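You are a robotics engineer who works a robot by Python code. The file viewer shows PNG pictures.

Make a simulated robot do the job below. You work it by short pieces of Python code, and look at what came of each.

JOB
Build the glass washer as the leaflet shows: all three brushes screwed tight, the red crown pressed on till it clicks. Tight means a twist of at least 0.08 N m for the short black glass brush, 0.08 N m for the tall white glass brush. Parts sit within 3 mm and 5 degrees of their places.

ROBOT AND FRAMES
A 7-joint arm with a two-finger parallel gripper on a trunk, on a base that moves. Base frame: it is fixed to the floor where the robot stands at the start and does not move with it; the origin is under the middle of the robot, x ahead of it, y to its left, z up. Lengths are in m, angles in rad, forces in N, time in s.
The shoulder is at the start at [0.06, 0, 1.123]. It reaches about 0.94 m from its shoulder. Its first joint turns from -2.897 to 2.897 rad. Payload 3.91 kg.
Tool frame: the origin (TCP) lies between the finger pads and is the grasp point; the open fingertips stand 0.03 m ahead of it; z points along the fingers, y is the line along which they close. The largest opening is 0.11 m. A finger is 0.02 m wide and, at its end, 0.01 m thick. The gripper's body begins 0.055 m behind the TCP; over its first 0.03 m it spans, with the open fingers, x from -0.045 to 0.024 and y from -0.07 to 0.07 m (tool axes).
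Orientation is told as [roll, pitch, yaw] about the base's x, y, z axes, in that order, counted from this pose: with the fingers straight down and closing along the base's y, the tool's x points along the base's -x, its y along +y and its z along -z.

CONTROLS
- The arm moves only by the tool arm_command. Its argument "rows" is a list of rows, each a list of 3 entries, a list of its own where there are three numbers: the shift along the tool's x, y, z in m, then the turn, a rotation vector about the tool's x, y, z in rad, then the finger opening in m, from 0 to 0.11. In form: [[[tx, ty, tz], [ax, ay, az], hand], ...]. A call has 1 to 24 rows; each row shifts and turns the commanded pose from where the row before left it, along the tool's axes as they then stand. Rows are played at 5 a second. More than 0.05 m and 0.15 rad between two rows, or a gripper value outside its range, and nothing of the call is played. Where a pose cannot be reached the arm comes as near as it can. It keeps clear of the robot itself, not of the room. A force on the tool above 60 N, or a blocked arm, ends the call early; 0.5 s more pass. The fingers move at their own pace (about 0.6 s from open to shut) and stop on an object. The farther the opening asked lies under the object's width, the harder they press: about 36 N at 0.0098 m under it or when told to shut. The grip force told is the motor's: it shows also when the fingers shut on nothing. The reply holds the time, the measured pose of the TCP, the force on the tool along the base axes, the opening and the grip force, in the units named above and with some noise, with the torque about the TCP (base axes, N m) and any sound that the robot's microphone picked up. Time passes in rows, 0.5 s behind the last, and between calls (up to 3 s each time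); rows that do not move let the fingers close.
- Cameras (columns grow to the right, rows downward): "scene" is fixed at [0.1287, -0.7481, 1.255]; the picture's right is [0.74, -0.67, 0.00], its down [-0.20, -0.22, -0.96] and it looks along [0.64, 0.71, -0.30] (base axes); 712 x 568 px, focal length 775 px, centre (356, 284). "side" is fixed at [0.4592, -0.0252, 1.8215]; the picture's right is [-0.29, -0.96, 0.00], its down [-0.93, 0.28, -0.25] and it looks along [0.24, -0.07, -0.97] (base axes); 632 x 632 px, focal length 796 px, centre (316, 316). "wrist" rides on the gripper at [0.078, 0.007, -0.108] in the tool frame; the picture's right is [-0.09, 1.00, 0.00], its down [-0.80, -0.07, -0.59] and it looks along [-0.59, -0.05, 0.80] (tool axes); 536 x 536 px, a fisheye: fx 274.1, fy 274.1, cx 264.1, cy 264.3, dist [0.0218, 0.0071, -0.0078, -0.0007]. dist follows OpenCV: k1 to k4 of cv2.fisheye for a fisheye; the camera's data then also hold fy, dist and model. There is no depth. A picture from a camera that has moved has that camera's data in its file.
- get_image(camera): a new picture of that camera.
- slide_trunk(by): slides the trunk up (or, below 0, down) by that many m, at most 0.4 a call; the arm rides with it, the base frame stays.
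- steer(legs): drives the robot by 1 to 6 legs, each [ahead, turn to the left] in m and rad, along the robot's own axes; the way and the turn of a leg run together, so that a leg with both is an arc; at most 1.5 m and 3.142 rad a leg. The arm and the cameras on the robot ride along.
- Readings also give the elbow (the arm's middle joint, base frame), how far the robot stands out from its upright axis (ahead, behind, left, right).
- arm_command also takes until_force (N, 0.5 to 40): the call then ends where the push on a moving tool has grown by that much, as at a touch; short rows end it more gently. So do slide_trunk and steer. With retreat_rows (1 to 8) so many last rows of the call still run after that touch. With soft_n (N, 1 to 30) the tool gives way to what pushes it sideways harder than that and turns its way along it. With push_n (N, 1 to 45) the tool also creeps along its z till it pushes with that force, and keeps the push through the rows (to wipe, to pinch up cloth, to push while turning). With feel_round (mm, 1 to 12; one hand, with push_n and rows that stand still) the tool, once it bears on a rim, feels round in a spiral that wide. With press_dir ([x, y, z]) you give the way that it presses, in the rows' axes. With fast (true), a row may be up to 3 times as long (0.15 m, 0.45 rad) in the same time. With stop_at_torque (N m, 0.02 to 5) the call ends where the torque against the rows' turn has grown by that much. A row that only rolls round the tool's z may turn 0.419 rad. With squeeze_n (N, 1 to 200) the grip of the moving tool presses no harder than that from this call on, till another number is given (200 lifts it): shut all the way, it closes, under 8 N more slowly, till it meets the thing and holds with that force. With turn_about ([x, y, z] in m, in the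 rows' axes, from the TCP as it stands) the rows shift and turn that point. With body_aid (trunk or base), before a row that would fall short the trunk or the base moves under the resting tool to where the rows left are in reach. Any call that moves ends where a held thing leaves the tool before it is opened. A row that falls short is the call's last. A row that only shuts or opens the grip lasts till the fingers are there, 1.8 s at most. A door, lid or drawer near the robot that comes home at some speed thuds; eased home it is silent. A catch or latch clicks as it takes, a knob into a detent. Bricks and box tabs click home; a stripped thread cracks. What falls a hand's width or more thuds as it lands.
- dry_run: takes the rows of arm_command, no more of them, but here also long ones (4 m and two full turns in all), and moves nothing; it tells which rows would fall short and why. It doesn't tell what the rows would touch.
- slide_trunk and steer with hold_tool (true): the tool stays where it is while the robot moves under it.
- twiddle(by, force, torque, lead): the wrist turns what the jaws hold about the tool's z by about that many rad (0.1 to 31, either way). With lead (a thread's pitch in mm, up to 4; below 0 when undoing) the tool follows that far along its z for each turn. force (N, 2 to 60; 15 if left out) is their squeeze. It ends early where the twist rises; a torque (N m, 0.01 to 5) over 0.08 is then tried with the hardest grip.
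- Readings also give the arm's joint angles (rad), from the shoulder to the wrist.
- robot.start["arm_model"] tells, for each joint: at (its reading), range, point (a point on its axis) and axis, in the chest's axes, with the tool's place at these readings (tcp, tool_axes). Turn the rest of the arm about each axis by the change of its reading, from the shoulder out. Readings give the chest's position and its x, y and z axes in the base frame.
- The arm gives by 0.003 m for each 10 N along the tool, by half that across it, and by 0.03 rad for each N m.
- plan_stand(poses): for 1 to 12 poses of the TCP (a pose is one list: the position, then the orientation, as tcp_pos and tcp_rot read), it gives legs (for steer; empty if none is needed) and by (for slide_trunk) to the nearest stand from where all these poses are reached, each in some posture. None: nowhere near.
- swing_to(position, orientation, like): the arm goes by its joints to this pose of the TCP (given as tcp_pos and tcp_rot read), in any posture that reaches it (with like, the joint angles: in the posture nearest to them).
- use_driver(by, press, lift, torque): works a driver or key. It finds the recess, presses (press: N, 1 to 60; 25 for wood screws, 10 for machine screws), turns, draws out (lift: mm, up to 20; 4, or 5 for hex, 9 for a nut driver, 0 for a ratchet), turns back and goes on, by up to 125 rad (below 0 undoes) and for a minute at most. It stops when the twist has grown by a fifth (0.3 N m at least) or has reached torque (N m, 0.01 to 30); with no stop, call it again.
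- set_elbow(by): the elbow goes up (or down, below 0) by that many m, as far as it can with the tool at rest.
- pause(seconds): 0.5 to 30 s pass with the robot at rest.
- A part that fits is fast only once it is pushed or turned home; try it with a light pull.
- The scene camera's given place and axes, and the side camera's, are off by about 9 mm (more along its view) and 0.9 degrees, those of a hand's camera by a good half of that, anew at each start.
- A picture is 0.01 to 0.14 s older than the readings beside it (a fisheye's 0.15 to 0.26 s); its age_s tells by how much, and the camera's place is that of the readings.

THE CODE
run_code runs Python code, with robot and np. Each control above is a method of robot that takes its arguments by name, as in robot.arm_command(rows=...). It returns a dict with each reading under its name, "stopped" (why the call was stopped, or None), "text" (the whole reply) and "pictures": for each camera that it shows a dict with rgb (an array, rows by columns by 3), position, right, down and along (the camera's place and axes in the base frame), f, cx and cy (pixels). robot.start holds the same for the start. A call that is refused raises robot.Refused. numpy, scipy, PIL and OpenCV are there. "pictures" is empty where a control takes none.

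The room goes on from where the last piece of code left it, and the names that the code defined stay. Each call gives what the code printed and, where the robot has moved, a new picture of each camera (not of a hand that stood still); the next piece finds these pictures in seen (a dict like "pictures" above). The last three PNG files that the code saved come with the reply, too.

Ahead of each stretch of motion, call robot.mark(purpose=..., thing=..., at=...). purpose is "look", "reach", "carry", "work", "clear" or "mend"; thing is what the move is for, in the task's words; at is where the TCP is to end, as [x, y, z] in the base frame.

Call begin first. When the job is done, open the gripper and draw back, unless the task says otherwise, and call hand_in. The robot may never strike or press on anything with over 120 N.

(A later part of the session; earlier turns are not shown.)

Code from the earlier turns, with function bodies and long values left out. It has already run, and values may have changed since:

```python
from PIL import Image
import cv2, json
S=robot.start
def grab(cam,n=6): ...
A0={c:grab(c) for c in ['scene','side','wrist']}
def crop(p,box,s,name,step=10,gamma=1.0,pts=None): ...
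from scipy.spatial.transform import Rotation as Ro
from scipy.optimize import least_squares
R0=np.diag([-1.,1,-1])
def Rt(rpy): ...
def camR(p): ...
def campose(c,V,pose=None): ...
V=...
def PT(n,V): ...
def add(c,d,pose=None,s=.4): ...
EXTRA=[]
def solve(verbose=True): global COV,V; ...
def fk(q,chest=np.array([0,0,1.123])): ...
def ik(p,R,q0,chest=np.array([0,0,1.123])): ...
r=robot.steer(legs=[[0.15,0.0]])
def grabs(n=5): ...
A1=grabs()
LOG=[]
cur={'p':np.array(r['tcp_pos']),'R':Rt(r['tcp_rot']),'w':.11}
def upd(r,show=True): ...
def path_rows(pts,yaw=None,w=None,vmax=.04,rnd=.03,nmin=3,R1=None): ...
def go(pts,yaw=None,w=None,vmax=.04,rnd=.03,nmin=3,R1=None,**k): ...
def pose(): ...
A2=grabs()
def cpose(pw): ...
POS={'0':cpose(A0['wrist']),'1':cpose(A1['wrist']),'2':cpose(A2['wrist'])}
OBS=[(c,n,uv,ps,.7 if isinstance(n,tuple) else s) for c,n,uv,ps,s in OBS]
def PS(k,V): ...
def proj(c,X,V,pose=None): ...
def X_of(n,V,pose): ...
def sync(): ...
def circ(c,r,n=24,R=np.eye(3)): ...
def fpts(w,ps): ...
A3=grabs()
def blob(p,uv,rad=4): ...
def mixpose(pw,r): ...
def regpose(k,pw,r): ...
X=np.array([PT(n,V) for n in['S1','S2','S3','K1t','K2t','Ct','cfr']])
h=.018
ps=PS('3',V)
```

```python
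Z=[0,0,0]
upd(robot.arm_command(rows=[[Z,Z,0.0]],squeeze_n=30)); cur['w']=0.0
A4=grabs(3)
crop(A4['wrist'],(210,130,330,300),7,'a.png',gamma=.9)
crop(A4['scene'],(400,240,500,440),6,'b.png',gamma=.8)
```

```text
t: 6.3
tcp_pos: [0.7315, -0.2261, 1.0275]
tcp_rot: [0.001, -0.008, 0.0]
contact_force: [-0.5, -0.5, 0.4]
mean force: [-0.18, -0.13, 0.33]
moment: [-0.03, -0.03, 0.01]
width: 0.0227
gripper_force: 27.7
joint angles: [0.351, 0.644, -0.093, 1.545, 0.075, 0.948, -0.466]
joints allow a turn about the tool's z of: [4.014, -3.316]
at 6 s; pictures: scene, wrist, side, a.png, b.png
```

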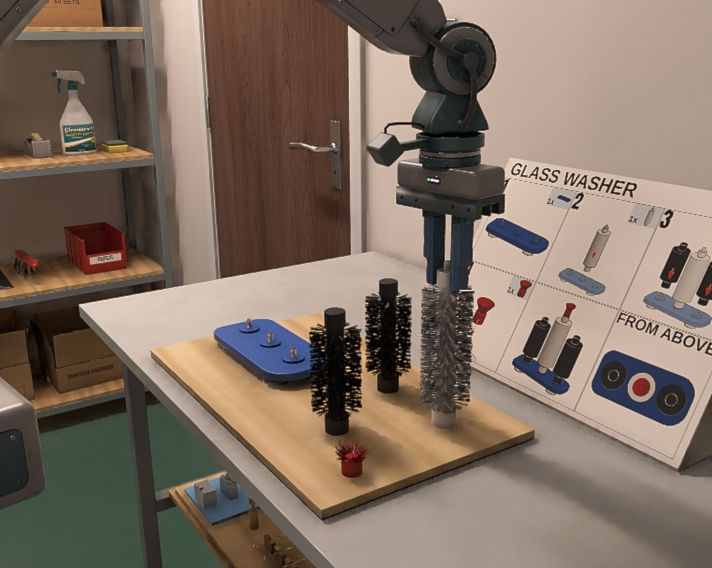

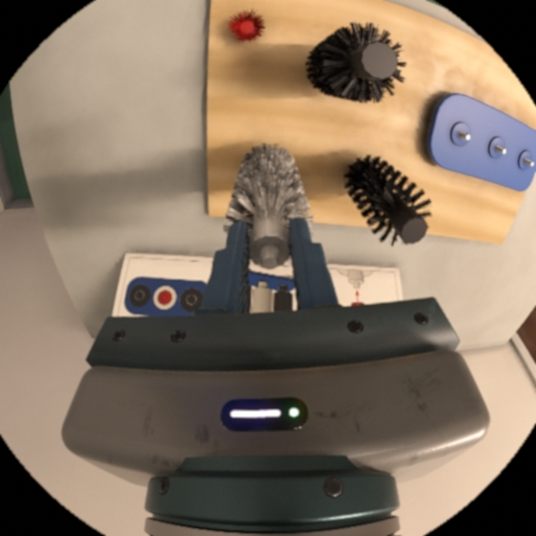

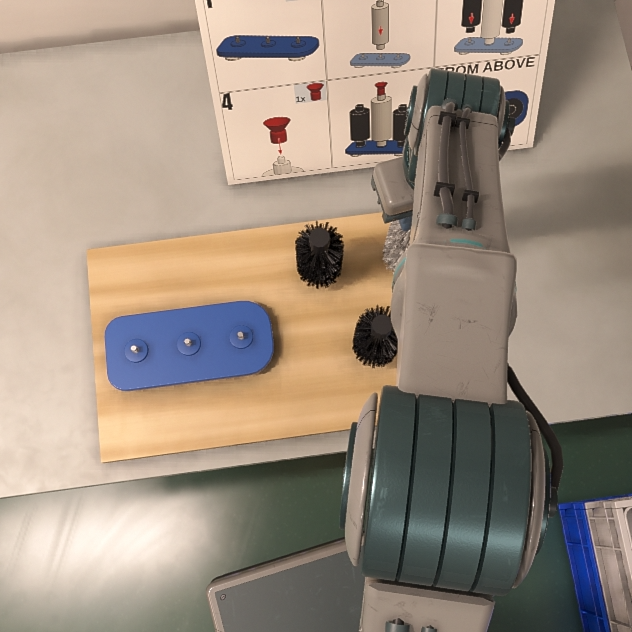

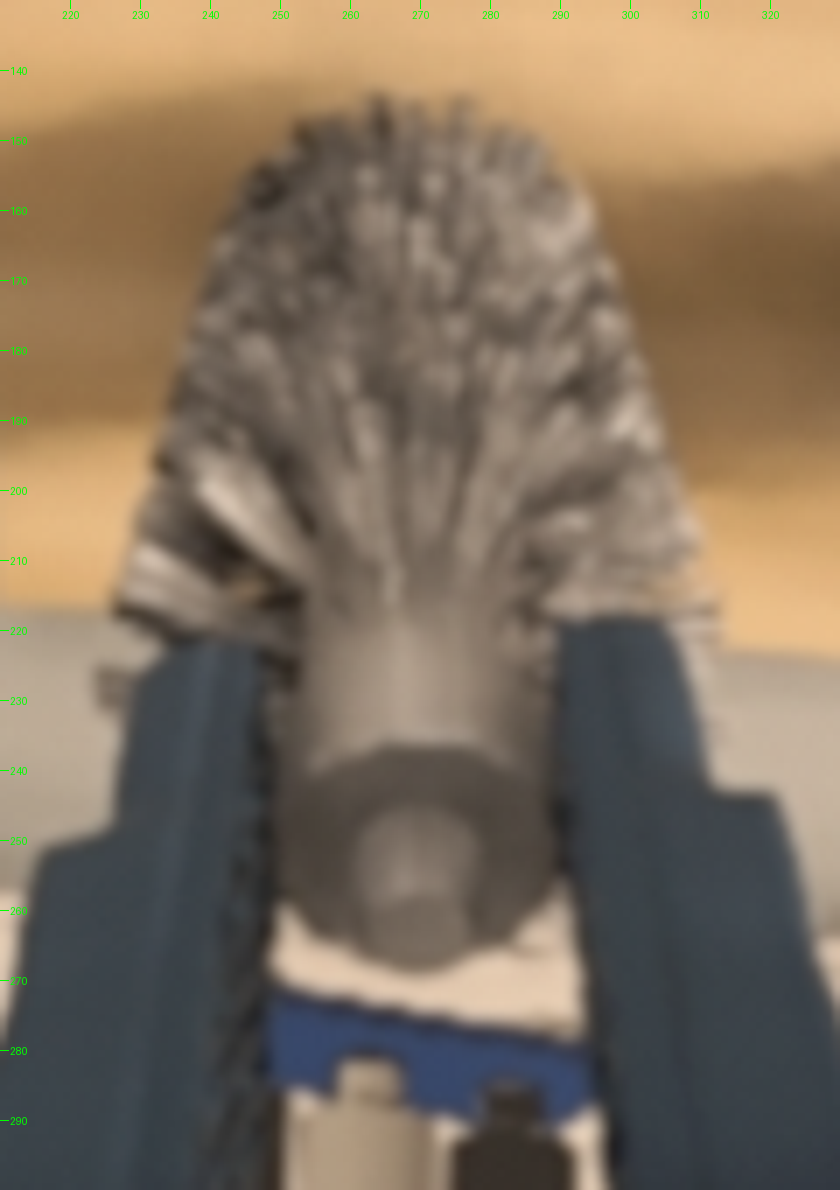

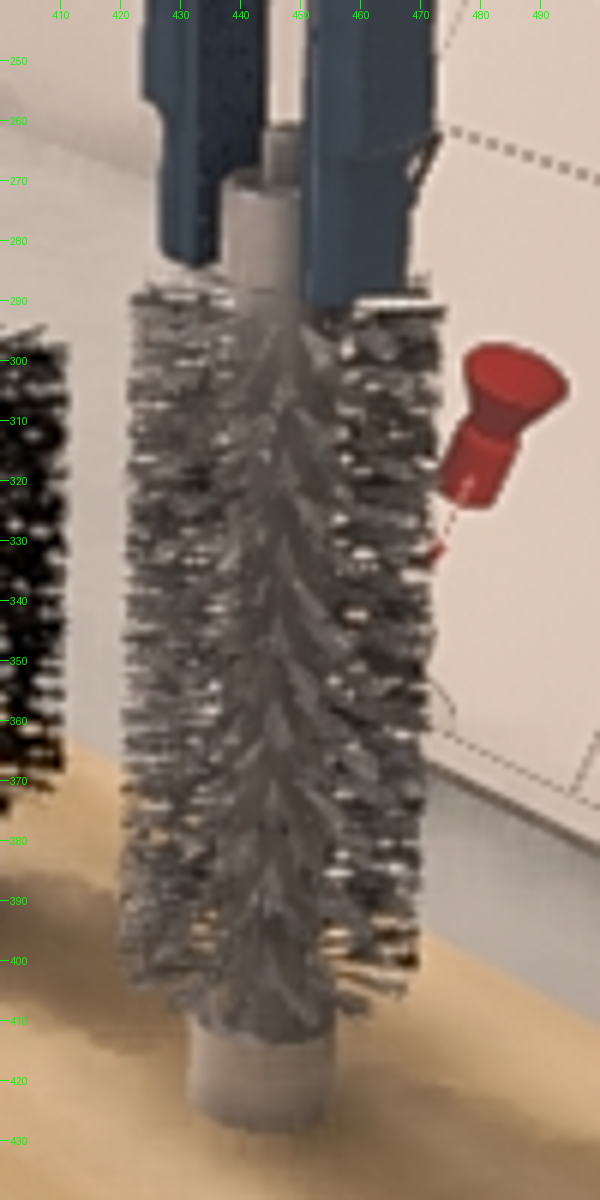

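```python
CH=np.array([.1522,0.0003,1.1227])
def sync(show=True):
    r=cur['r']; pw=robot.get_image(camera='wrist')['pictures']['wrist']; a=cpose(pw)
    ch=CH+[0,0,.042-r['trunk travel left (down, up)'][1]]
    f=fk(np.array(r['joint angles']),ch)
    cur['p']=(a[0]+np.array(r['tcp_pos'])+2*f[0])/4
    cur['R']=Ro.from_matrix([a[1],Rt(r['tcp_rot']),f[1],f[1]]).mean().as_matrix()
    if show: print('pose',cur['p'],Ro.from_matrix(cur['R']@R0).as_euler('xyz'),'cam',a[0],Ro.from_matrix(a[1]@R0).as_euler('xyz'),'fk',f[0],Ro.from_matrix(f[1]@R0).as_euler('xyz'))
    return pose()
ps4=sync()
robot.mark(purpose="carry",thing="tall white glass brush",at=[.7027,.0669,1.06])
go([[.7315,-.226,1.195],[.7015,.0669,1.195],[.7015,.0669,1.072]],yaw=0,rnd=.045,vmax=.042)
A5=grabs(); ps5=sync()
crop(A5['wrist'],(170,90,370,290),6,'a.png',gamma=.9)
crop(A5['scene'],(225,170,325,370),7,'b.png',gamma=.8)
crop(A5['side'],(110,260,260,400),7,'c.png',gamma=.8)
```

```text
pose [ 0.7316 -0.2267  1.0279] [ 0.0012 -0.0086 -0.0014] cam [ 0.7319 -0.2262  1.0283] [ 0.0012 -0.0076  0.    ] fk [ 0.7314 -0.2272  1.028 ] [ 0.0013 -0.0094 -0.0028]
t: 10.8
tcp_pos: [0.7027, 0.0679, 1.072]
tcp_rot: [0.002, 0.003, -0.001]
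contact_force: [0.0, -0.2, -0.9]
moment: [0.0, 0.0, -0.03]
width: 0.0227
gripper_force: 27.3
joint angles: [-0.112, 0.428, 0.028, 1.775, -0.012, 0.942, 0.148]
joints allow a turn about the tool's z of: [3.665, -4.014]
pose [0.7034 0.0671 1.0722] [ 0.0013  0.0032 -0.0024] cam [0.7033 0.067  1.0735] [ 0.0006  0.0031 -0.0017] fk [0.7038 0.0668 1.0716] [ 0.0014  0.0034 -0.0034]
at 11 s; pictures: scene, wrist, side, a.png, b.png, c.png
```

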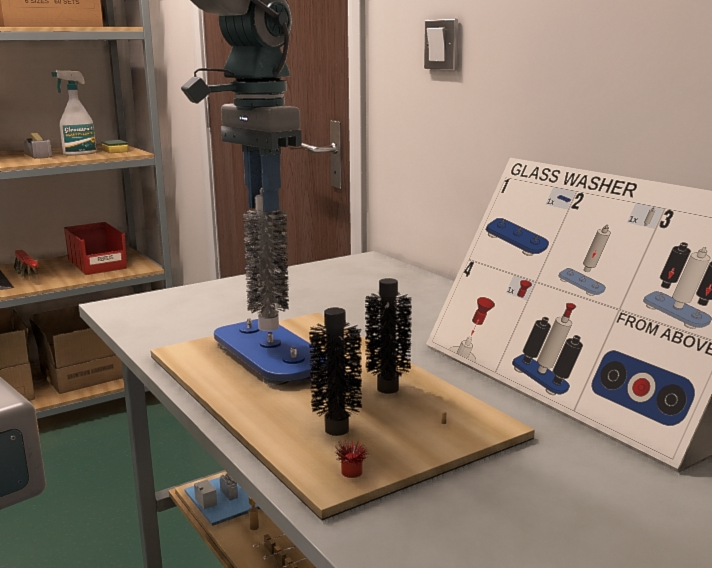

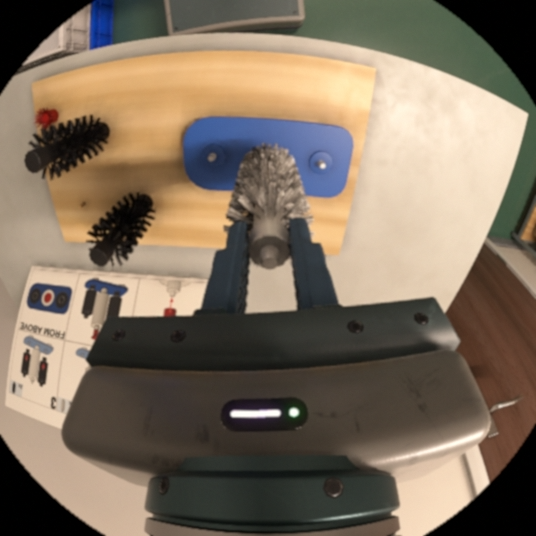

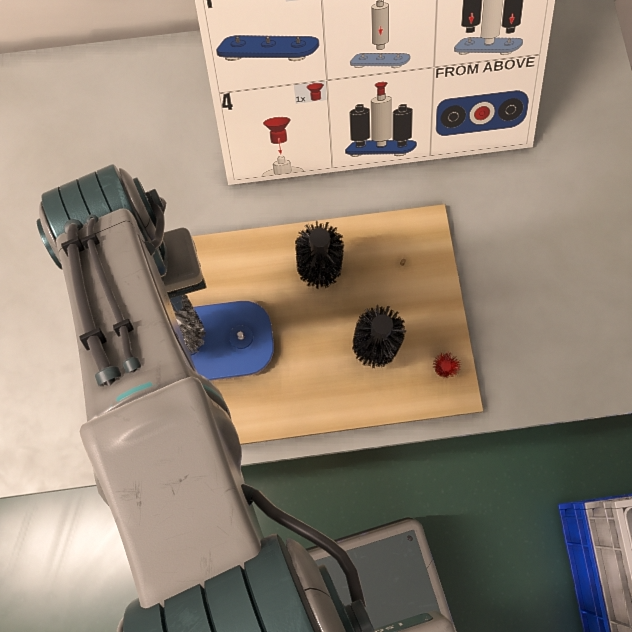

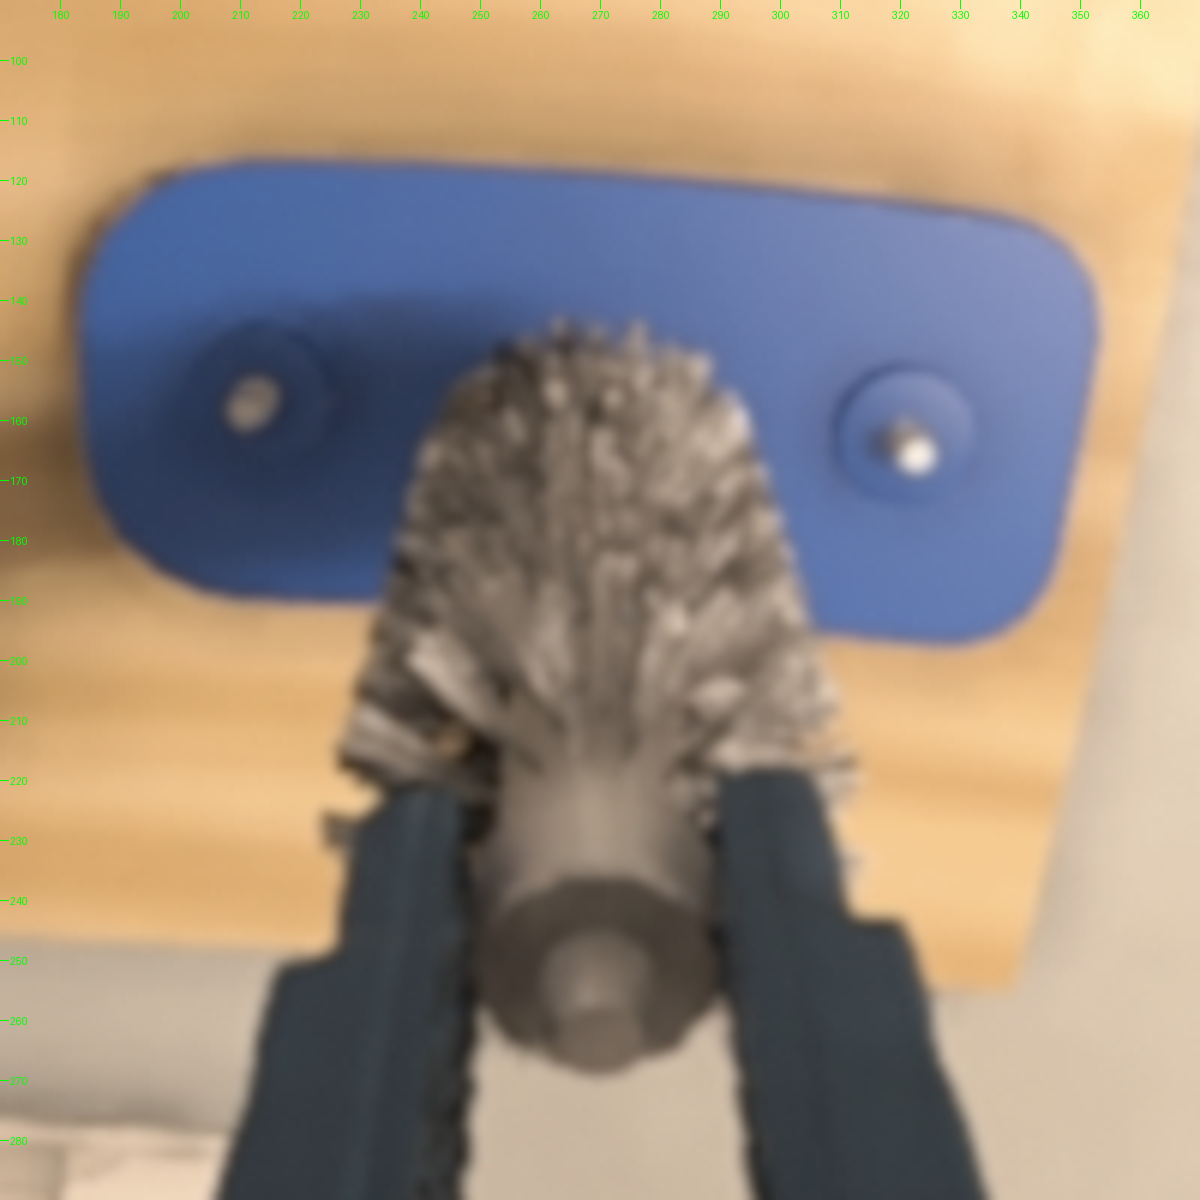

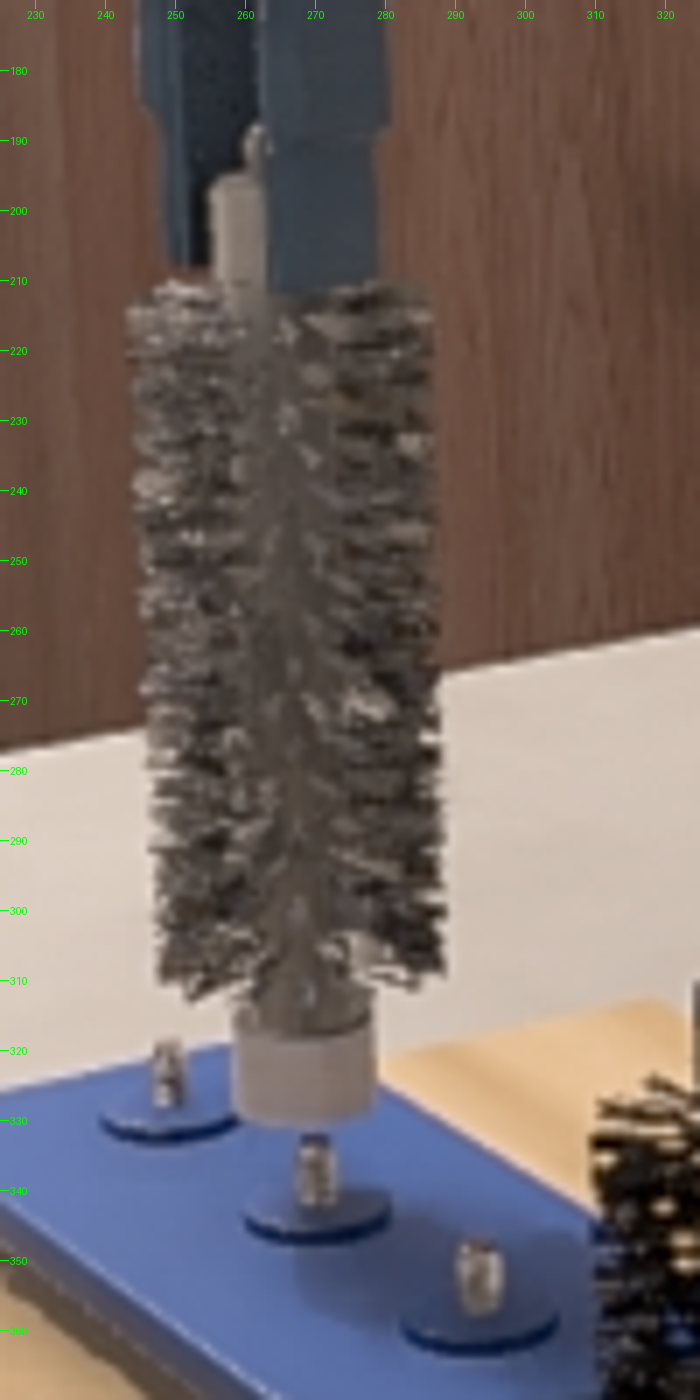

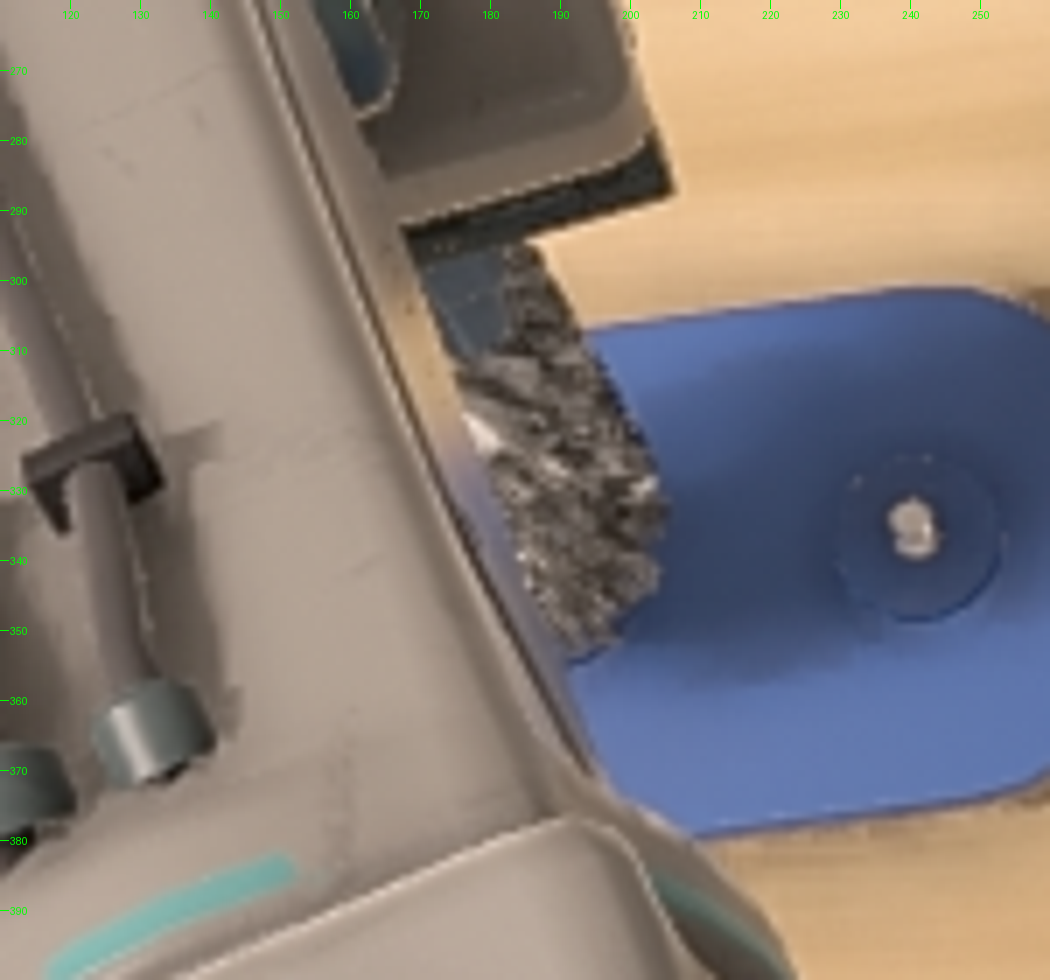

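```python
def reg(k,ps): POS[k]=ps; V['p'+k]=np.zeros(6); EXTRA.append(lambda v,k=k:v['p'+k]/np.array([.0005]*3+[.0015]*3))
reg('4',ps4); reg('5',ps5)
def track(pa,pb,uv,h=12):
    a=cv2.cvtColor(pa['rgb'],cv2.COLOR_RGB2GRAY);b=cv2.cvtColor(pb['rgb'],cv2.COLOR_RGB2GRAY)
    q,st,e=cv2.calcOpticalFlowPyrLK(a,b,np.array([[uv]],np.float32)-.5,None,winSize=(2*h+1,2*h+1),maxLevel=1); return q[0,0]+.5
d={n:track(A3['wrist'],A4['wrist'],uv,20 if n[0]=='K' else 10) for c,n,uv,k,s in OBS if c=='wrist' and k=='3' and n not in('Ws','S1')}
print(d); add('wrist',d,'4',.45)
add('wrist',dict(S1=(322.7,165.7),S3=(210.8,158.7),B1=(321,162.9),cfl=(338.8,255.3)),'5',.45)
solve()
for k in '45': print(PS(k,V)[0],Ro.from_matrix(PS(k,V)[1]@R0).as_euler('xyz'))
p4=PS('4',V);p5=PS('5',V)
foot=p4[1].T@(PT('Wb',V)-p4[0]); F=p5[0]+p5[1]@foot; print('foot',foot,F,PT('S2',V))
def back(c,uv,z,ps=None,x0=(.7,0)):
    o=least_squares(lambda x:proj(c,np.r_[x,z],V,ps)-uv,x0); return np.r_[o.x,z]
TI=(np.zeros(3),np.eye(3))
print('knob',back('wrist',(269.4,252),.0148,TI,(0,0.001)))
crop(A5['scene'],(245,305,300,355),16,'b.png',gamma=.8,pts=proj('scene',np.r_[circ(F,.0135),[PT('S2',V)]],V))
X=np.array([PT(n,V) for n in['K1t','K2t','cnr','cfr','cnl','Wb']])
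crop(A5['wrist'],(15,55,165,275),6,'a.png',gamma=.7,pts=proj('wrist',X,V,'5'))
```

```text
{'S3': array([467.9488, 137.3431], dtype=float32), 'S2': array([504.2291, 151.2925], dtype=float32), 'Ct': array([247.3859,  27.3093], dtype=float32), 'K1t': array([379.0827,  60.6202], dtype=float32), 'K2t': array([414.2538, 230.2734], dtype=float32), 'cfr': array([208.1072, 216.4002], dtype=float32)}
c_scene [ 0.0005  0.0052 -0.0063 -0.0048 -0.0039  0.01  ] +- [0.0015 0.0012 0.0014 0.0012 0.0018 0.0011]
c_side [ 0.0038  0.0002 -0.0069 -0.0025 -0.0028  0.0007] +- [0.0024 0.0024 0.0018 0.0025 0.0025 0.0018]
c_wrist [-0.0014 -0.0002 -0.0074  0.0016 -0.0053 -0.0016] +- [0.0003 0.0005 0.0008 0.0018 0.0016 0.0017]
zb [0.8317] +- [0.001]
S2 [0.703  0.0668] +- [0.0006 0.0006]
Sd [0.0103 0.0652] +- [0.0002 0.0002]
hS [0.0375 0.0233] +- [0.0004 0.0005]
K1 [ 0.6326 -0.1547] +- [0.0004 0.0004]
K2 [ 0.7492 -0.1176] +- [0.0005 0.0005]
W [ 0.7324 -0.226 ] +- [0.0005 0.0004]
C [ 0.5851 -0.2325] +- [0.0005 0.0005]
h [0.1423 0.1819 0.1931 0.0186] +- [0.0005 0.0006 0.0006 0.0005]
bd [ 0.5196 -0.2628  0.7947 -0.307   0.5945  0.2101  0.8705  0.1662] +- [0.0006 0.0006 0.0007 0.0006 0.0009 0.001  0.0011 0.001 ]
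fg [-0.0004  0.0013  0.0001] +- [0.0001 0.0002 0.0007]
p0 [ 0.0003 -0.0001  0.0003 -0.0002 -0.0013 -0.0003] +- [0.0005 0.0005 0.0005 0.0014 0.0015 0.0014]
p1 [ 0.0001  0.0001 -0.0004  0.0005 -0.0002  0.0001] +- [0.0004 0.0005 0.0004 0.0012 0.0012 0.0012]
p2 [ 0.0001 -0.0005  0.0004 -0.0011 -0.     -0.0005] +- [0.0004 0.0004 0.0004 0.0012 0.0013 0.0011]
p3 [-0.0002  0.0004  0.001   0.0012  0.0006  0.0006] +- [0.0004 0.0004 0.0004 0.0012 0.0013 0.0011]
p4 [-0.0001  0.0001 -0.0008 -0.0005  0.0005  0.    ] +- [0.0003 0.0004 0.0005 0.0013 0.0013 0.0012]
p5 [-0.0001 -0.     -0.0001 -0.0001  0.0003 -0.0002] +- [0.0004 0.0004 0.0005 0.0014 0.0014 0.0014]
scene K2b [-0.0899  0.6483]
wrist cnl [-0.9214  0.3943]
31.725125406055078
[ 0.7315 -0.2266  1.0272] [ 0.0007 -0.0081 -0.0013]
[0.7033 0.0671 1.072 ] [ 0.0012  0.0036 -0.0026]
foot [0.0007 0.0004 0.1954] [0.7019 0.0678 0.8766] [0.703  0.0668 0.8693]
knob [-0.0026 -0.0003  0.0148]
at 11 s; pictures: b.png, a.png
```

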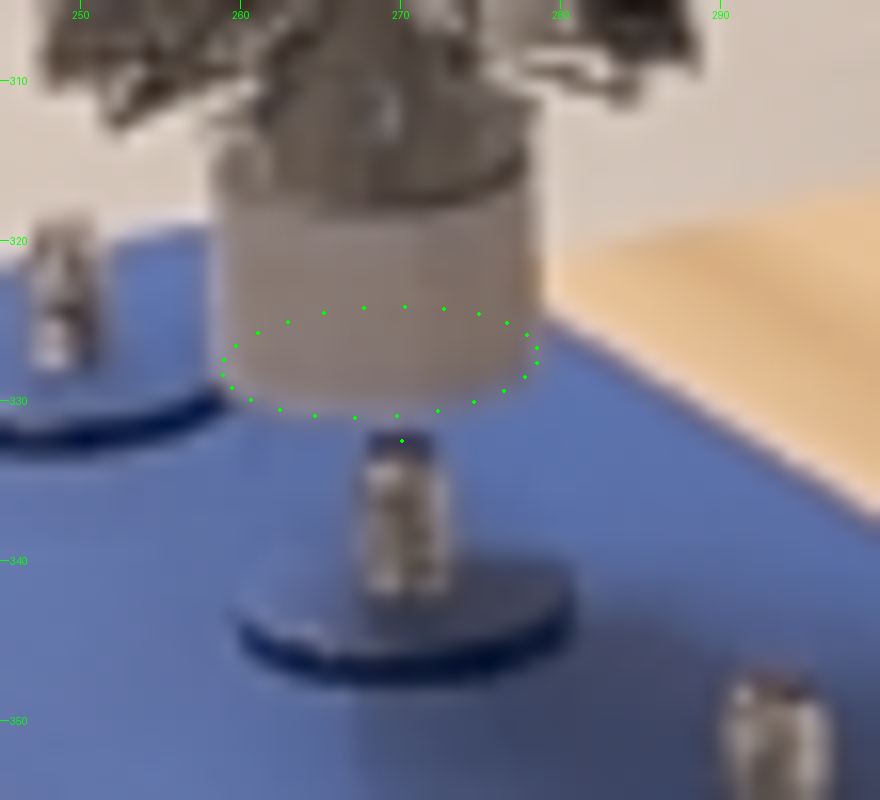

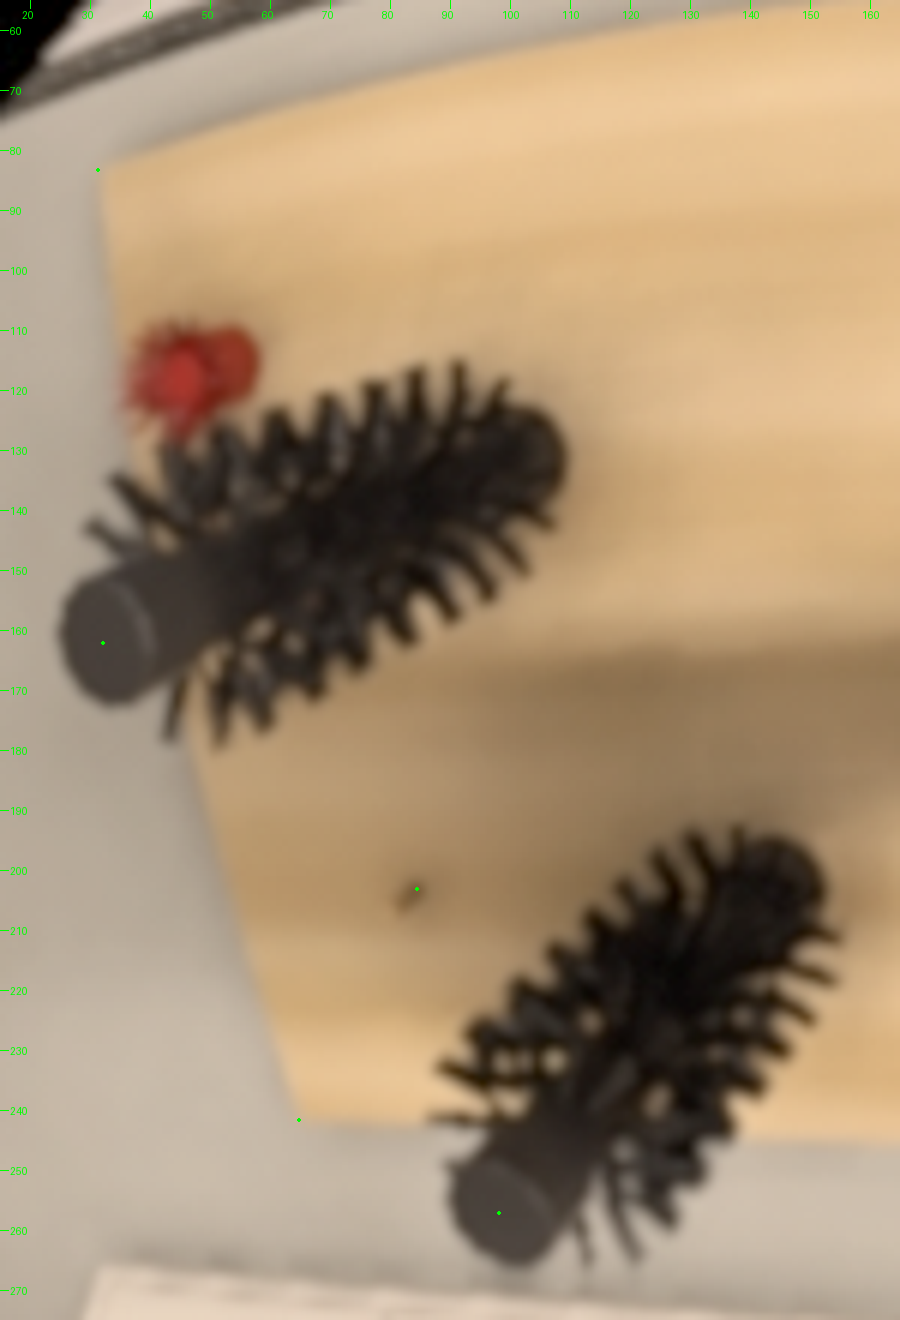

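```python
cur['p'],cur['R']=p5
R1=Rt([0,0,0]); tgt=PT('S2',V)-R1@foot; print(tgt)
robot.mark(purpose="carry",thing="tall white glass brush",at=(tgt-[0,0,.008]).tolist())
go([tgt+[0,0,.003],tgt-[0,0,.013]],R1=R1,rnd=.002,nmin=8,until_force=3)
A6=grabs(3); ps6=sync(); F=ps6[0]+ps6[1]@foot; print(F)
crop(A6['scene'],(245,305,300,355),16,'b.png',gamma=.8,pts=proj('scene',np.r_[circ(F,.0135),[PT('S2',V)]],V))
```

```text
[0.7037 0.0664 1.0647]
t: 12.3
tcp_pos: [0.7022, 0.0669, 1.0638]
tcp_rot: [0.002, 0.002, -0.001]
contact_force: [0.5, -0.6, -0.5]
moment: [0.02, -0.04, 0.02]
width: 0.0227
gripper_force: 27.6
joint angles: [-0.112, 0.433, 0.028, 1.789, -0.012, 0.922, 0.148]
joints allow a turn about the tool's z of: [3.665, -4.014]
stopped in row 5: the force on the tool changed by as much as was asked; the commanded pose now lies on the row's line, as far along as the tool got
pose [0.7023 0.0667 1.0647] [ 0.0018  0.0021 -0.0022] cam [0.7026 0.0668 1.0653] [ 0.0018  0.0014 -0.0011] fk [0.7022 0.0666 1.0649] [ 0.0018  0.0025 -0.0033]
[0.7012 0.0676 0.8693]
at 12 s; pictures: scene, wrist, side, b.png
```

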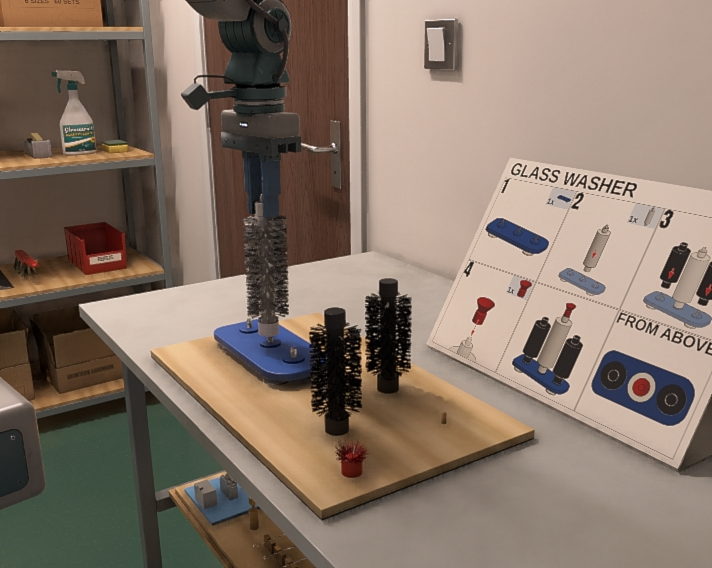

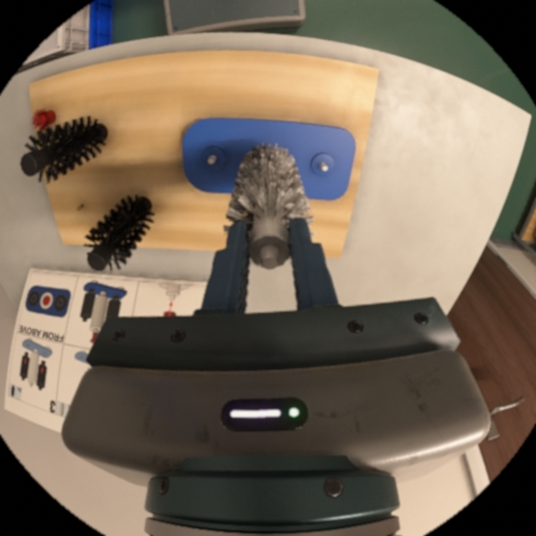

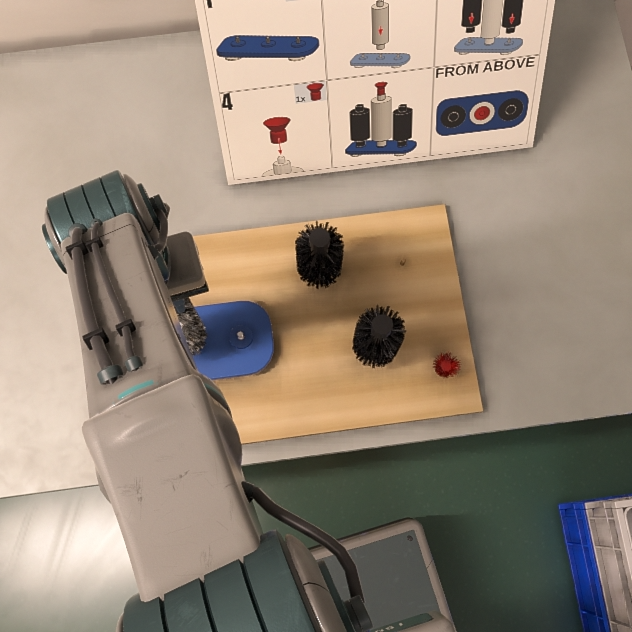

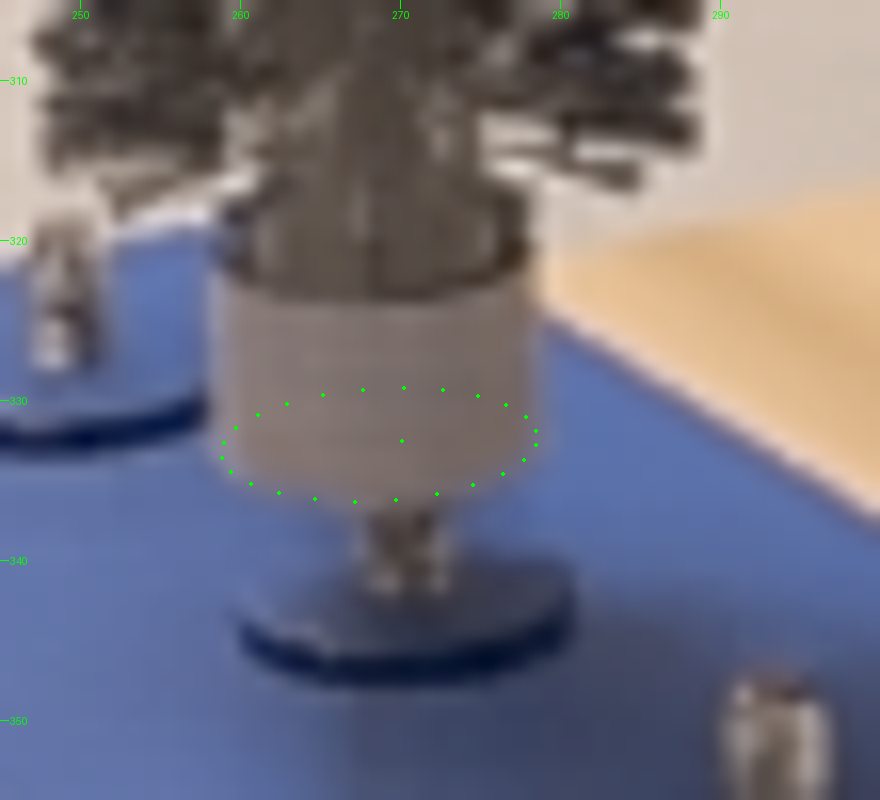

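```python
def rel(ds,rv=Z,**k):
    rows=[[(cur['R'].T@np.array(d,float)).tolist(),(cur['R'].T@np.array(rv,float)).tolist() if i==0 else Z,cur['w']] for i,d in enumerate(ds)]
    return upd(robot.arm_command(rows=rows,**k))
rel([[.0018,-.0008,.0005],[0,0,-.001]]+[[0,0,-.002]]*6,until_force=4)
A7=grabs(3); ps7=sync(); F=ps7[0]+ps7[1]@foot; print(F)
crop(A7['scene'],(245,305,300,355),16,'b.png',gamma=.8,pts=proj('scene',np.r_[circ(F,.0135),[PT('S2',V)]],V))
```

```text
t: 14.4
tcp_pos: [0.7042, 0.0669, 1.0569]
tcp_rot: [0.001, 0.0, 0.0]
contact_force: [-2.0, 0.6, 1.1]
moment: [-0.02, -0.1, 0.04]
width: 0.0227
gripper_force: 27.5
joint angles: [-0.11, 0.449, 0.028, 1.791, -0.014, 0.902, 0.147]
joints allow a turn about the tool's z of: [3.665, -4.014]
stopped in row 8: the force on the tool changed by as much as was asked; the commanded pose now lies on the row's line, as far along as the tool got
pose [0.7045 0.0665 1.057 ] [ 0.0009 -0.0001 -0.0014] cam [0.7044 0.0678 1.0585] [ 0.0006 -0.0011  0.0007] fk [0.7047 0.0657 1.0563] [ 0.0011  0.0003 -0.0031]
[0.7038 0.0672 0.8616]
at 14 s; pictures: scene, wrist, side, b.png
```

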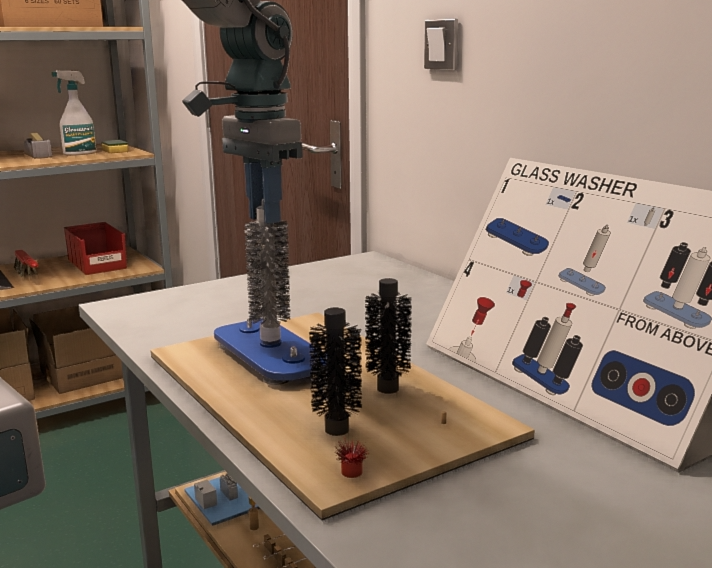

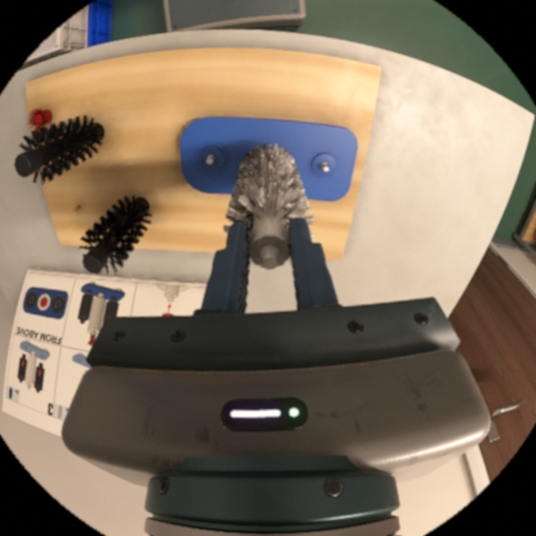

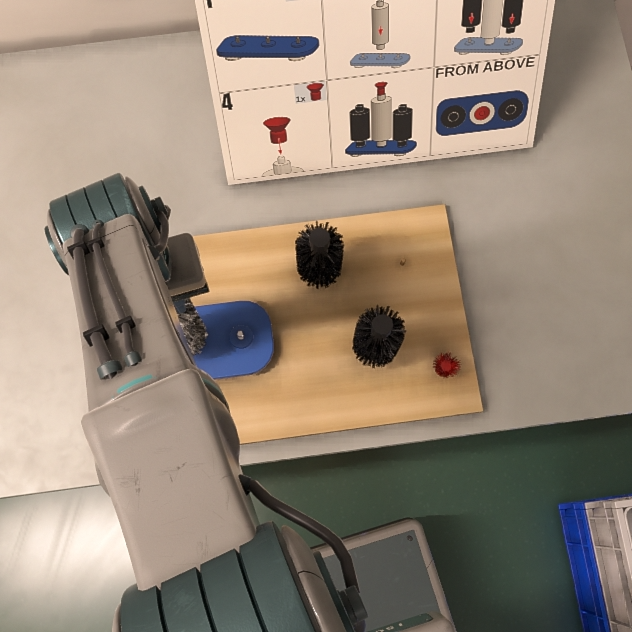

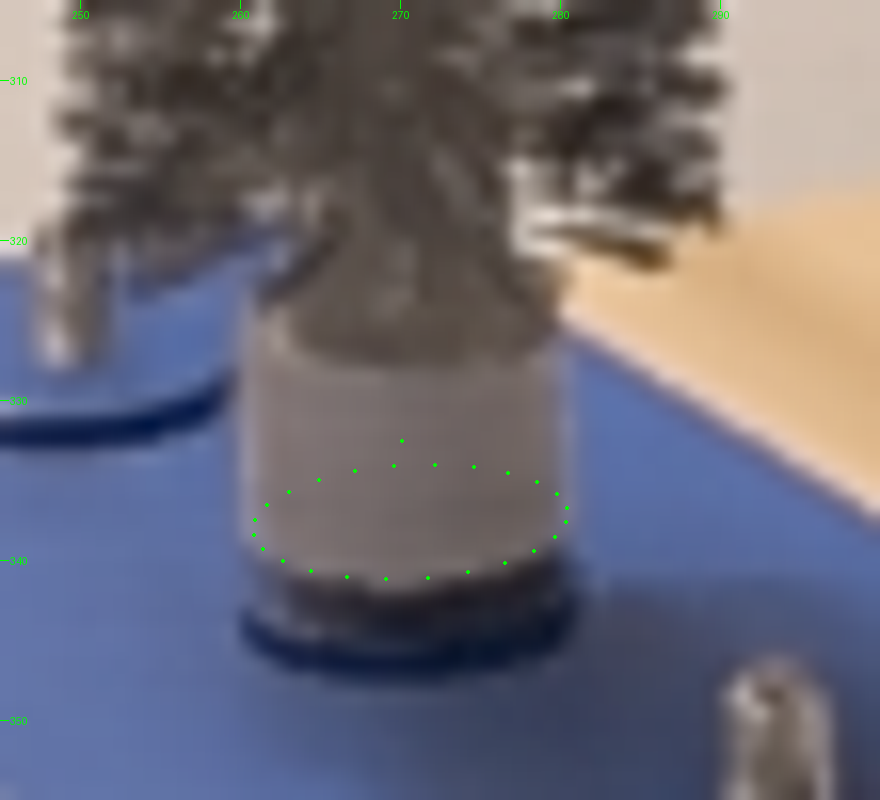

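```python
def chk(A,B=None):
    B=B or A0
    print('scene',[track(B['scene'],A['scene'],uv,7)-uv for uv in[(216,334),(268,374),(151,352),(322,512),(534,433),(388,281)]])
    print('side',[track(B['side'],A['side'],uv,7)-uv for uv in[(240.5,335),(262,308),(262,368),(483,411),(445,204)]])
for A in(A1,A4,A5,A6,A7): chk(A)
ims=[np.array(Image.fromarray(A['scene']['rgb']).crop((205,305,325,395)).resize((720,540),Image.BICUBIC)) for A in(A0,A5,A6,A7)]
Image.fromarray(np.vstack([np.hstack(ims[:2]),np.hstack(ims[2:])])).save('a.png')
```

```text
scene [array([-0.0005, -0.0015]), array([-0.2343, -0.0933]), array([-0.0041,  0.0064]), array([-0.0182,  0.0011]), array([-0.0212,  0.0594]), array([0.0137, 0.0062])]
side [array([-0.0241, -0.0283]), array([-0.3564, -0.0545]), array([-0.0813,  0.1407]), array([ 25.5213, 122.3172]), array([-0.019 ,  0.1388])]
scene [array([0.0105, 0.0032]), array([-0.3734, -0.1588]), array([-0.0022,  0.0113]), array([-0.0038,  0.0062]), array([-0.0118,  0.0511]), array([-0.0011,  0.0043])]
side [array([-0.0181, -0.0217]), array([-0.3497, -0.0518]), array([-0.0095,  0.1243]), array([ 16.5461, 109.7093]), array([  36.56  , -123.9167])]
scene [array([-0.0029, -0.0048]), array([-0.2079, -0.0975]), array([-0.0144, -0.0118]), array([-0.2151, -0.1629]), array([-0.0566,  0.1052]), array([ 0.1877, -0.1628])]
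side [array([-0.0891,  0.3377]), array([ 58.9679, -78.7309]), array([-0.3627,  0.27  ]), array([0.1872, 0.1066]), array([ 3.0889, 16.4759])]
scene [array([-0.002 ,  0.0012]), array([-0.2011, -0.0857]), array([-0.0178, -0.0142]), array([-0.2167, -0.1758]), array([-0.0571,  0.1078]), array([ 0.1818, -0.1545])]
side [array([-0.0935,  0.3591]), array([ 58.5582, -78.8965]), array([-0.3815,  0.2828]), array([0.213 , 0.1252]), array([ 3.6969, 19.9044])]
scene [array([ 0.0526, -0.5142]), array([ 0.1186, -0.4977]), array([-0.021 , -0.0413]), array([-0.2527, -0.2021]), array([-0.0537,  0.1091]), array([ 0.1905, -0.1465])]
side [array([-0.1215, -0.0924]), array([ 58.0705, -79.159 ]), array([-0.8004,  0.3227]), array([0.2107, 0.137 ]), array([ 3.8087, 20.7344])]
at 14 s; pictures: a.png
```

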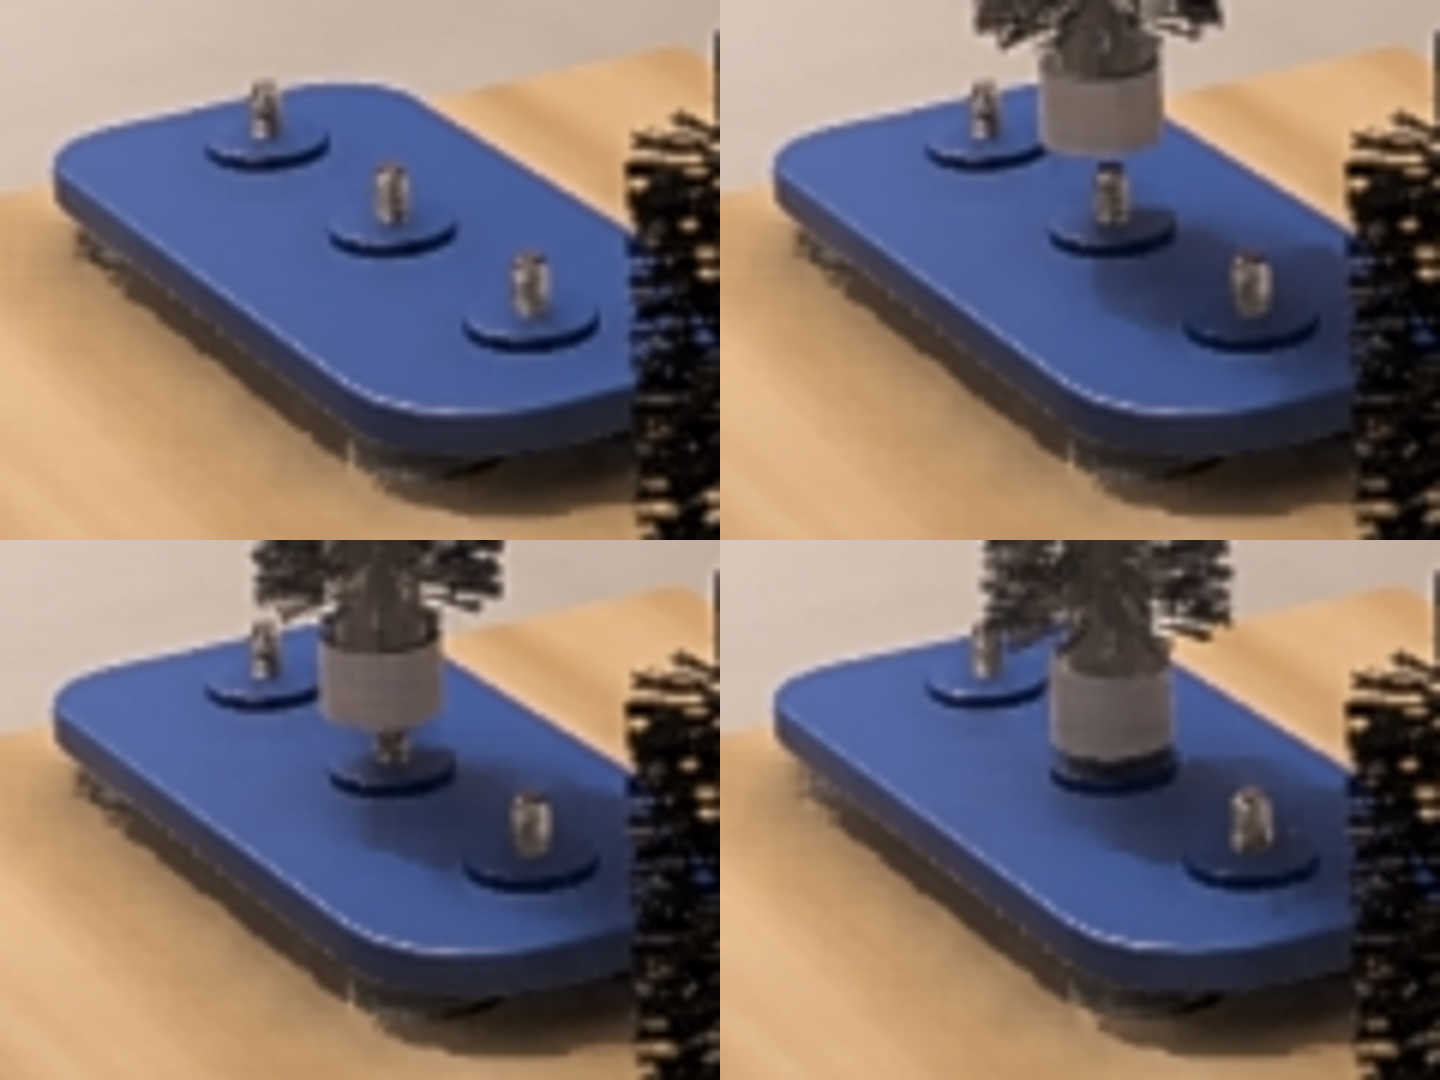

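```python
def rows_of(poses,w=None):
    p,R=cur['p'],cur['R']; rows=[]
    for q,Q in poses:
        rows.append([(R.T@(q-p)).tolist(),Ro.from_matrix(R.T@Q).as_rotvec().tolist(),cur['w'] if w is None else w]); p,R=q,Q
    if w is not None: cur['w']=w
    return rows
c=np.r_[V['S2'],0]
Ra=Rt([0,-.015,0]); pa=np.array([c[0]-.0024,c[1],cur['p'][2]-.0003])
ps=[((pa+cur['p'])/2,Rt([0,-.0075,0])),(pa,Ra)]
for i in range(1,12):
    Q=Ro.from_rotvec([0,0,-.143*i]).as_matrix(); ps.append((c+Q@(pa-c)-[0,0,.00006*i],Q@Ra))
robot.mark(purpose="work",thing="tall white glass brush",at=[.703,.0668,1.051])
upd(robot.arm_command(rows=rows_of(ps),stop_at_torque=.12))
A8=grabs(3); ps8=sync(); chk(A8)
def cmp(As,box=(205,305,325,395),s=6,cam='scene',name='a.png'):
    ims=[np.array(Image.fromarray(A[cam]['rgb']).crop(box).resize(((box[2]-box[0])*s,(box[3]-box[1])*s),Image.BICUBIC)) for A in As]
    Image.fromarray(np.hstack(ims)).save(name)
cmp([A7,A8])
```

```text
t: 17.4
tcp_pos: [0.7041, 0.0701, 1.0562]
tcp_rot: [0.0, -0.012, -1.563]
contact_force: [3.3, 2.6, 2.2]
moment: [0.19, -0.12, 0.03]
width: 0.0227
gripper_force: 27.4
joint angles: [-0.387, 0.466, -0.318, 1.791, 0.166, 0.913, 1.566]
joints allow a turn about the tool's z of: [2.094, -5.585]
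pose [0.7044 0.0687 1.0566] [-0.0004 -0.0104 -1.5655] cam [0.7053 0.069  1.0571] [-0.0009 -0.0099 -1.5644] fk [0.7041 0.0678 1.0565] [-0.0004 -0.0099 -1.5673]
scene [array([ 0.0885, -0.0068]), array([-0.093 , -0.0491]), array([-0.0222, -0.0148]), array([-0.3026, -0.2117]), array([-0.049 ,  0.1103]), array([ 0.155 , -0.1479])]
side [array([0.0469, 0.4177]), array([ 56.0487, -78.7286]), array([-0.5309,  0.3722]), array([0.3042, 0.1379]), array([ 4.3387, 23.4756])]
at 17 s; pictures: scene, wrist, side, a.png
```

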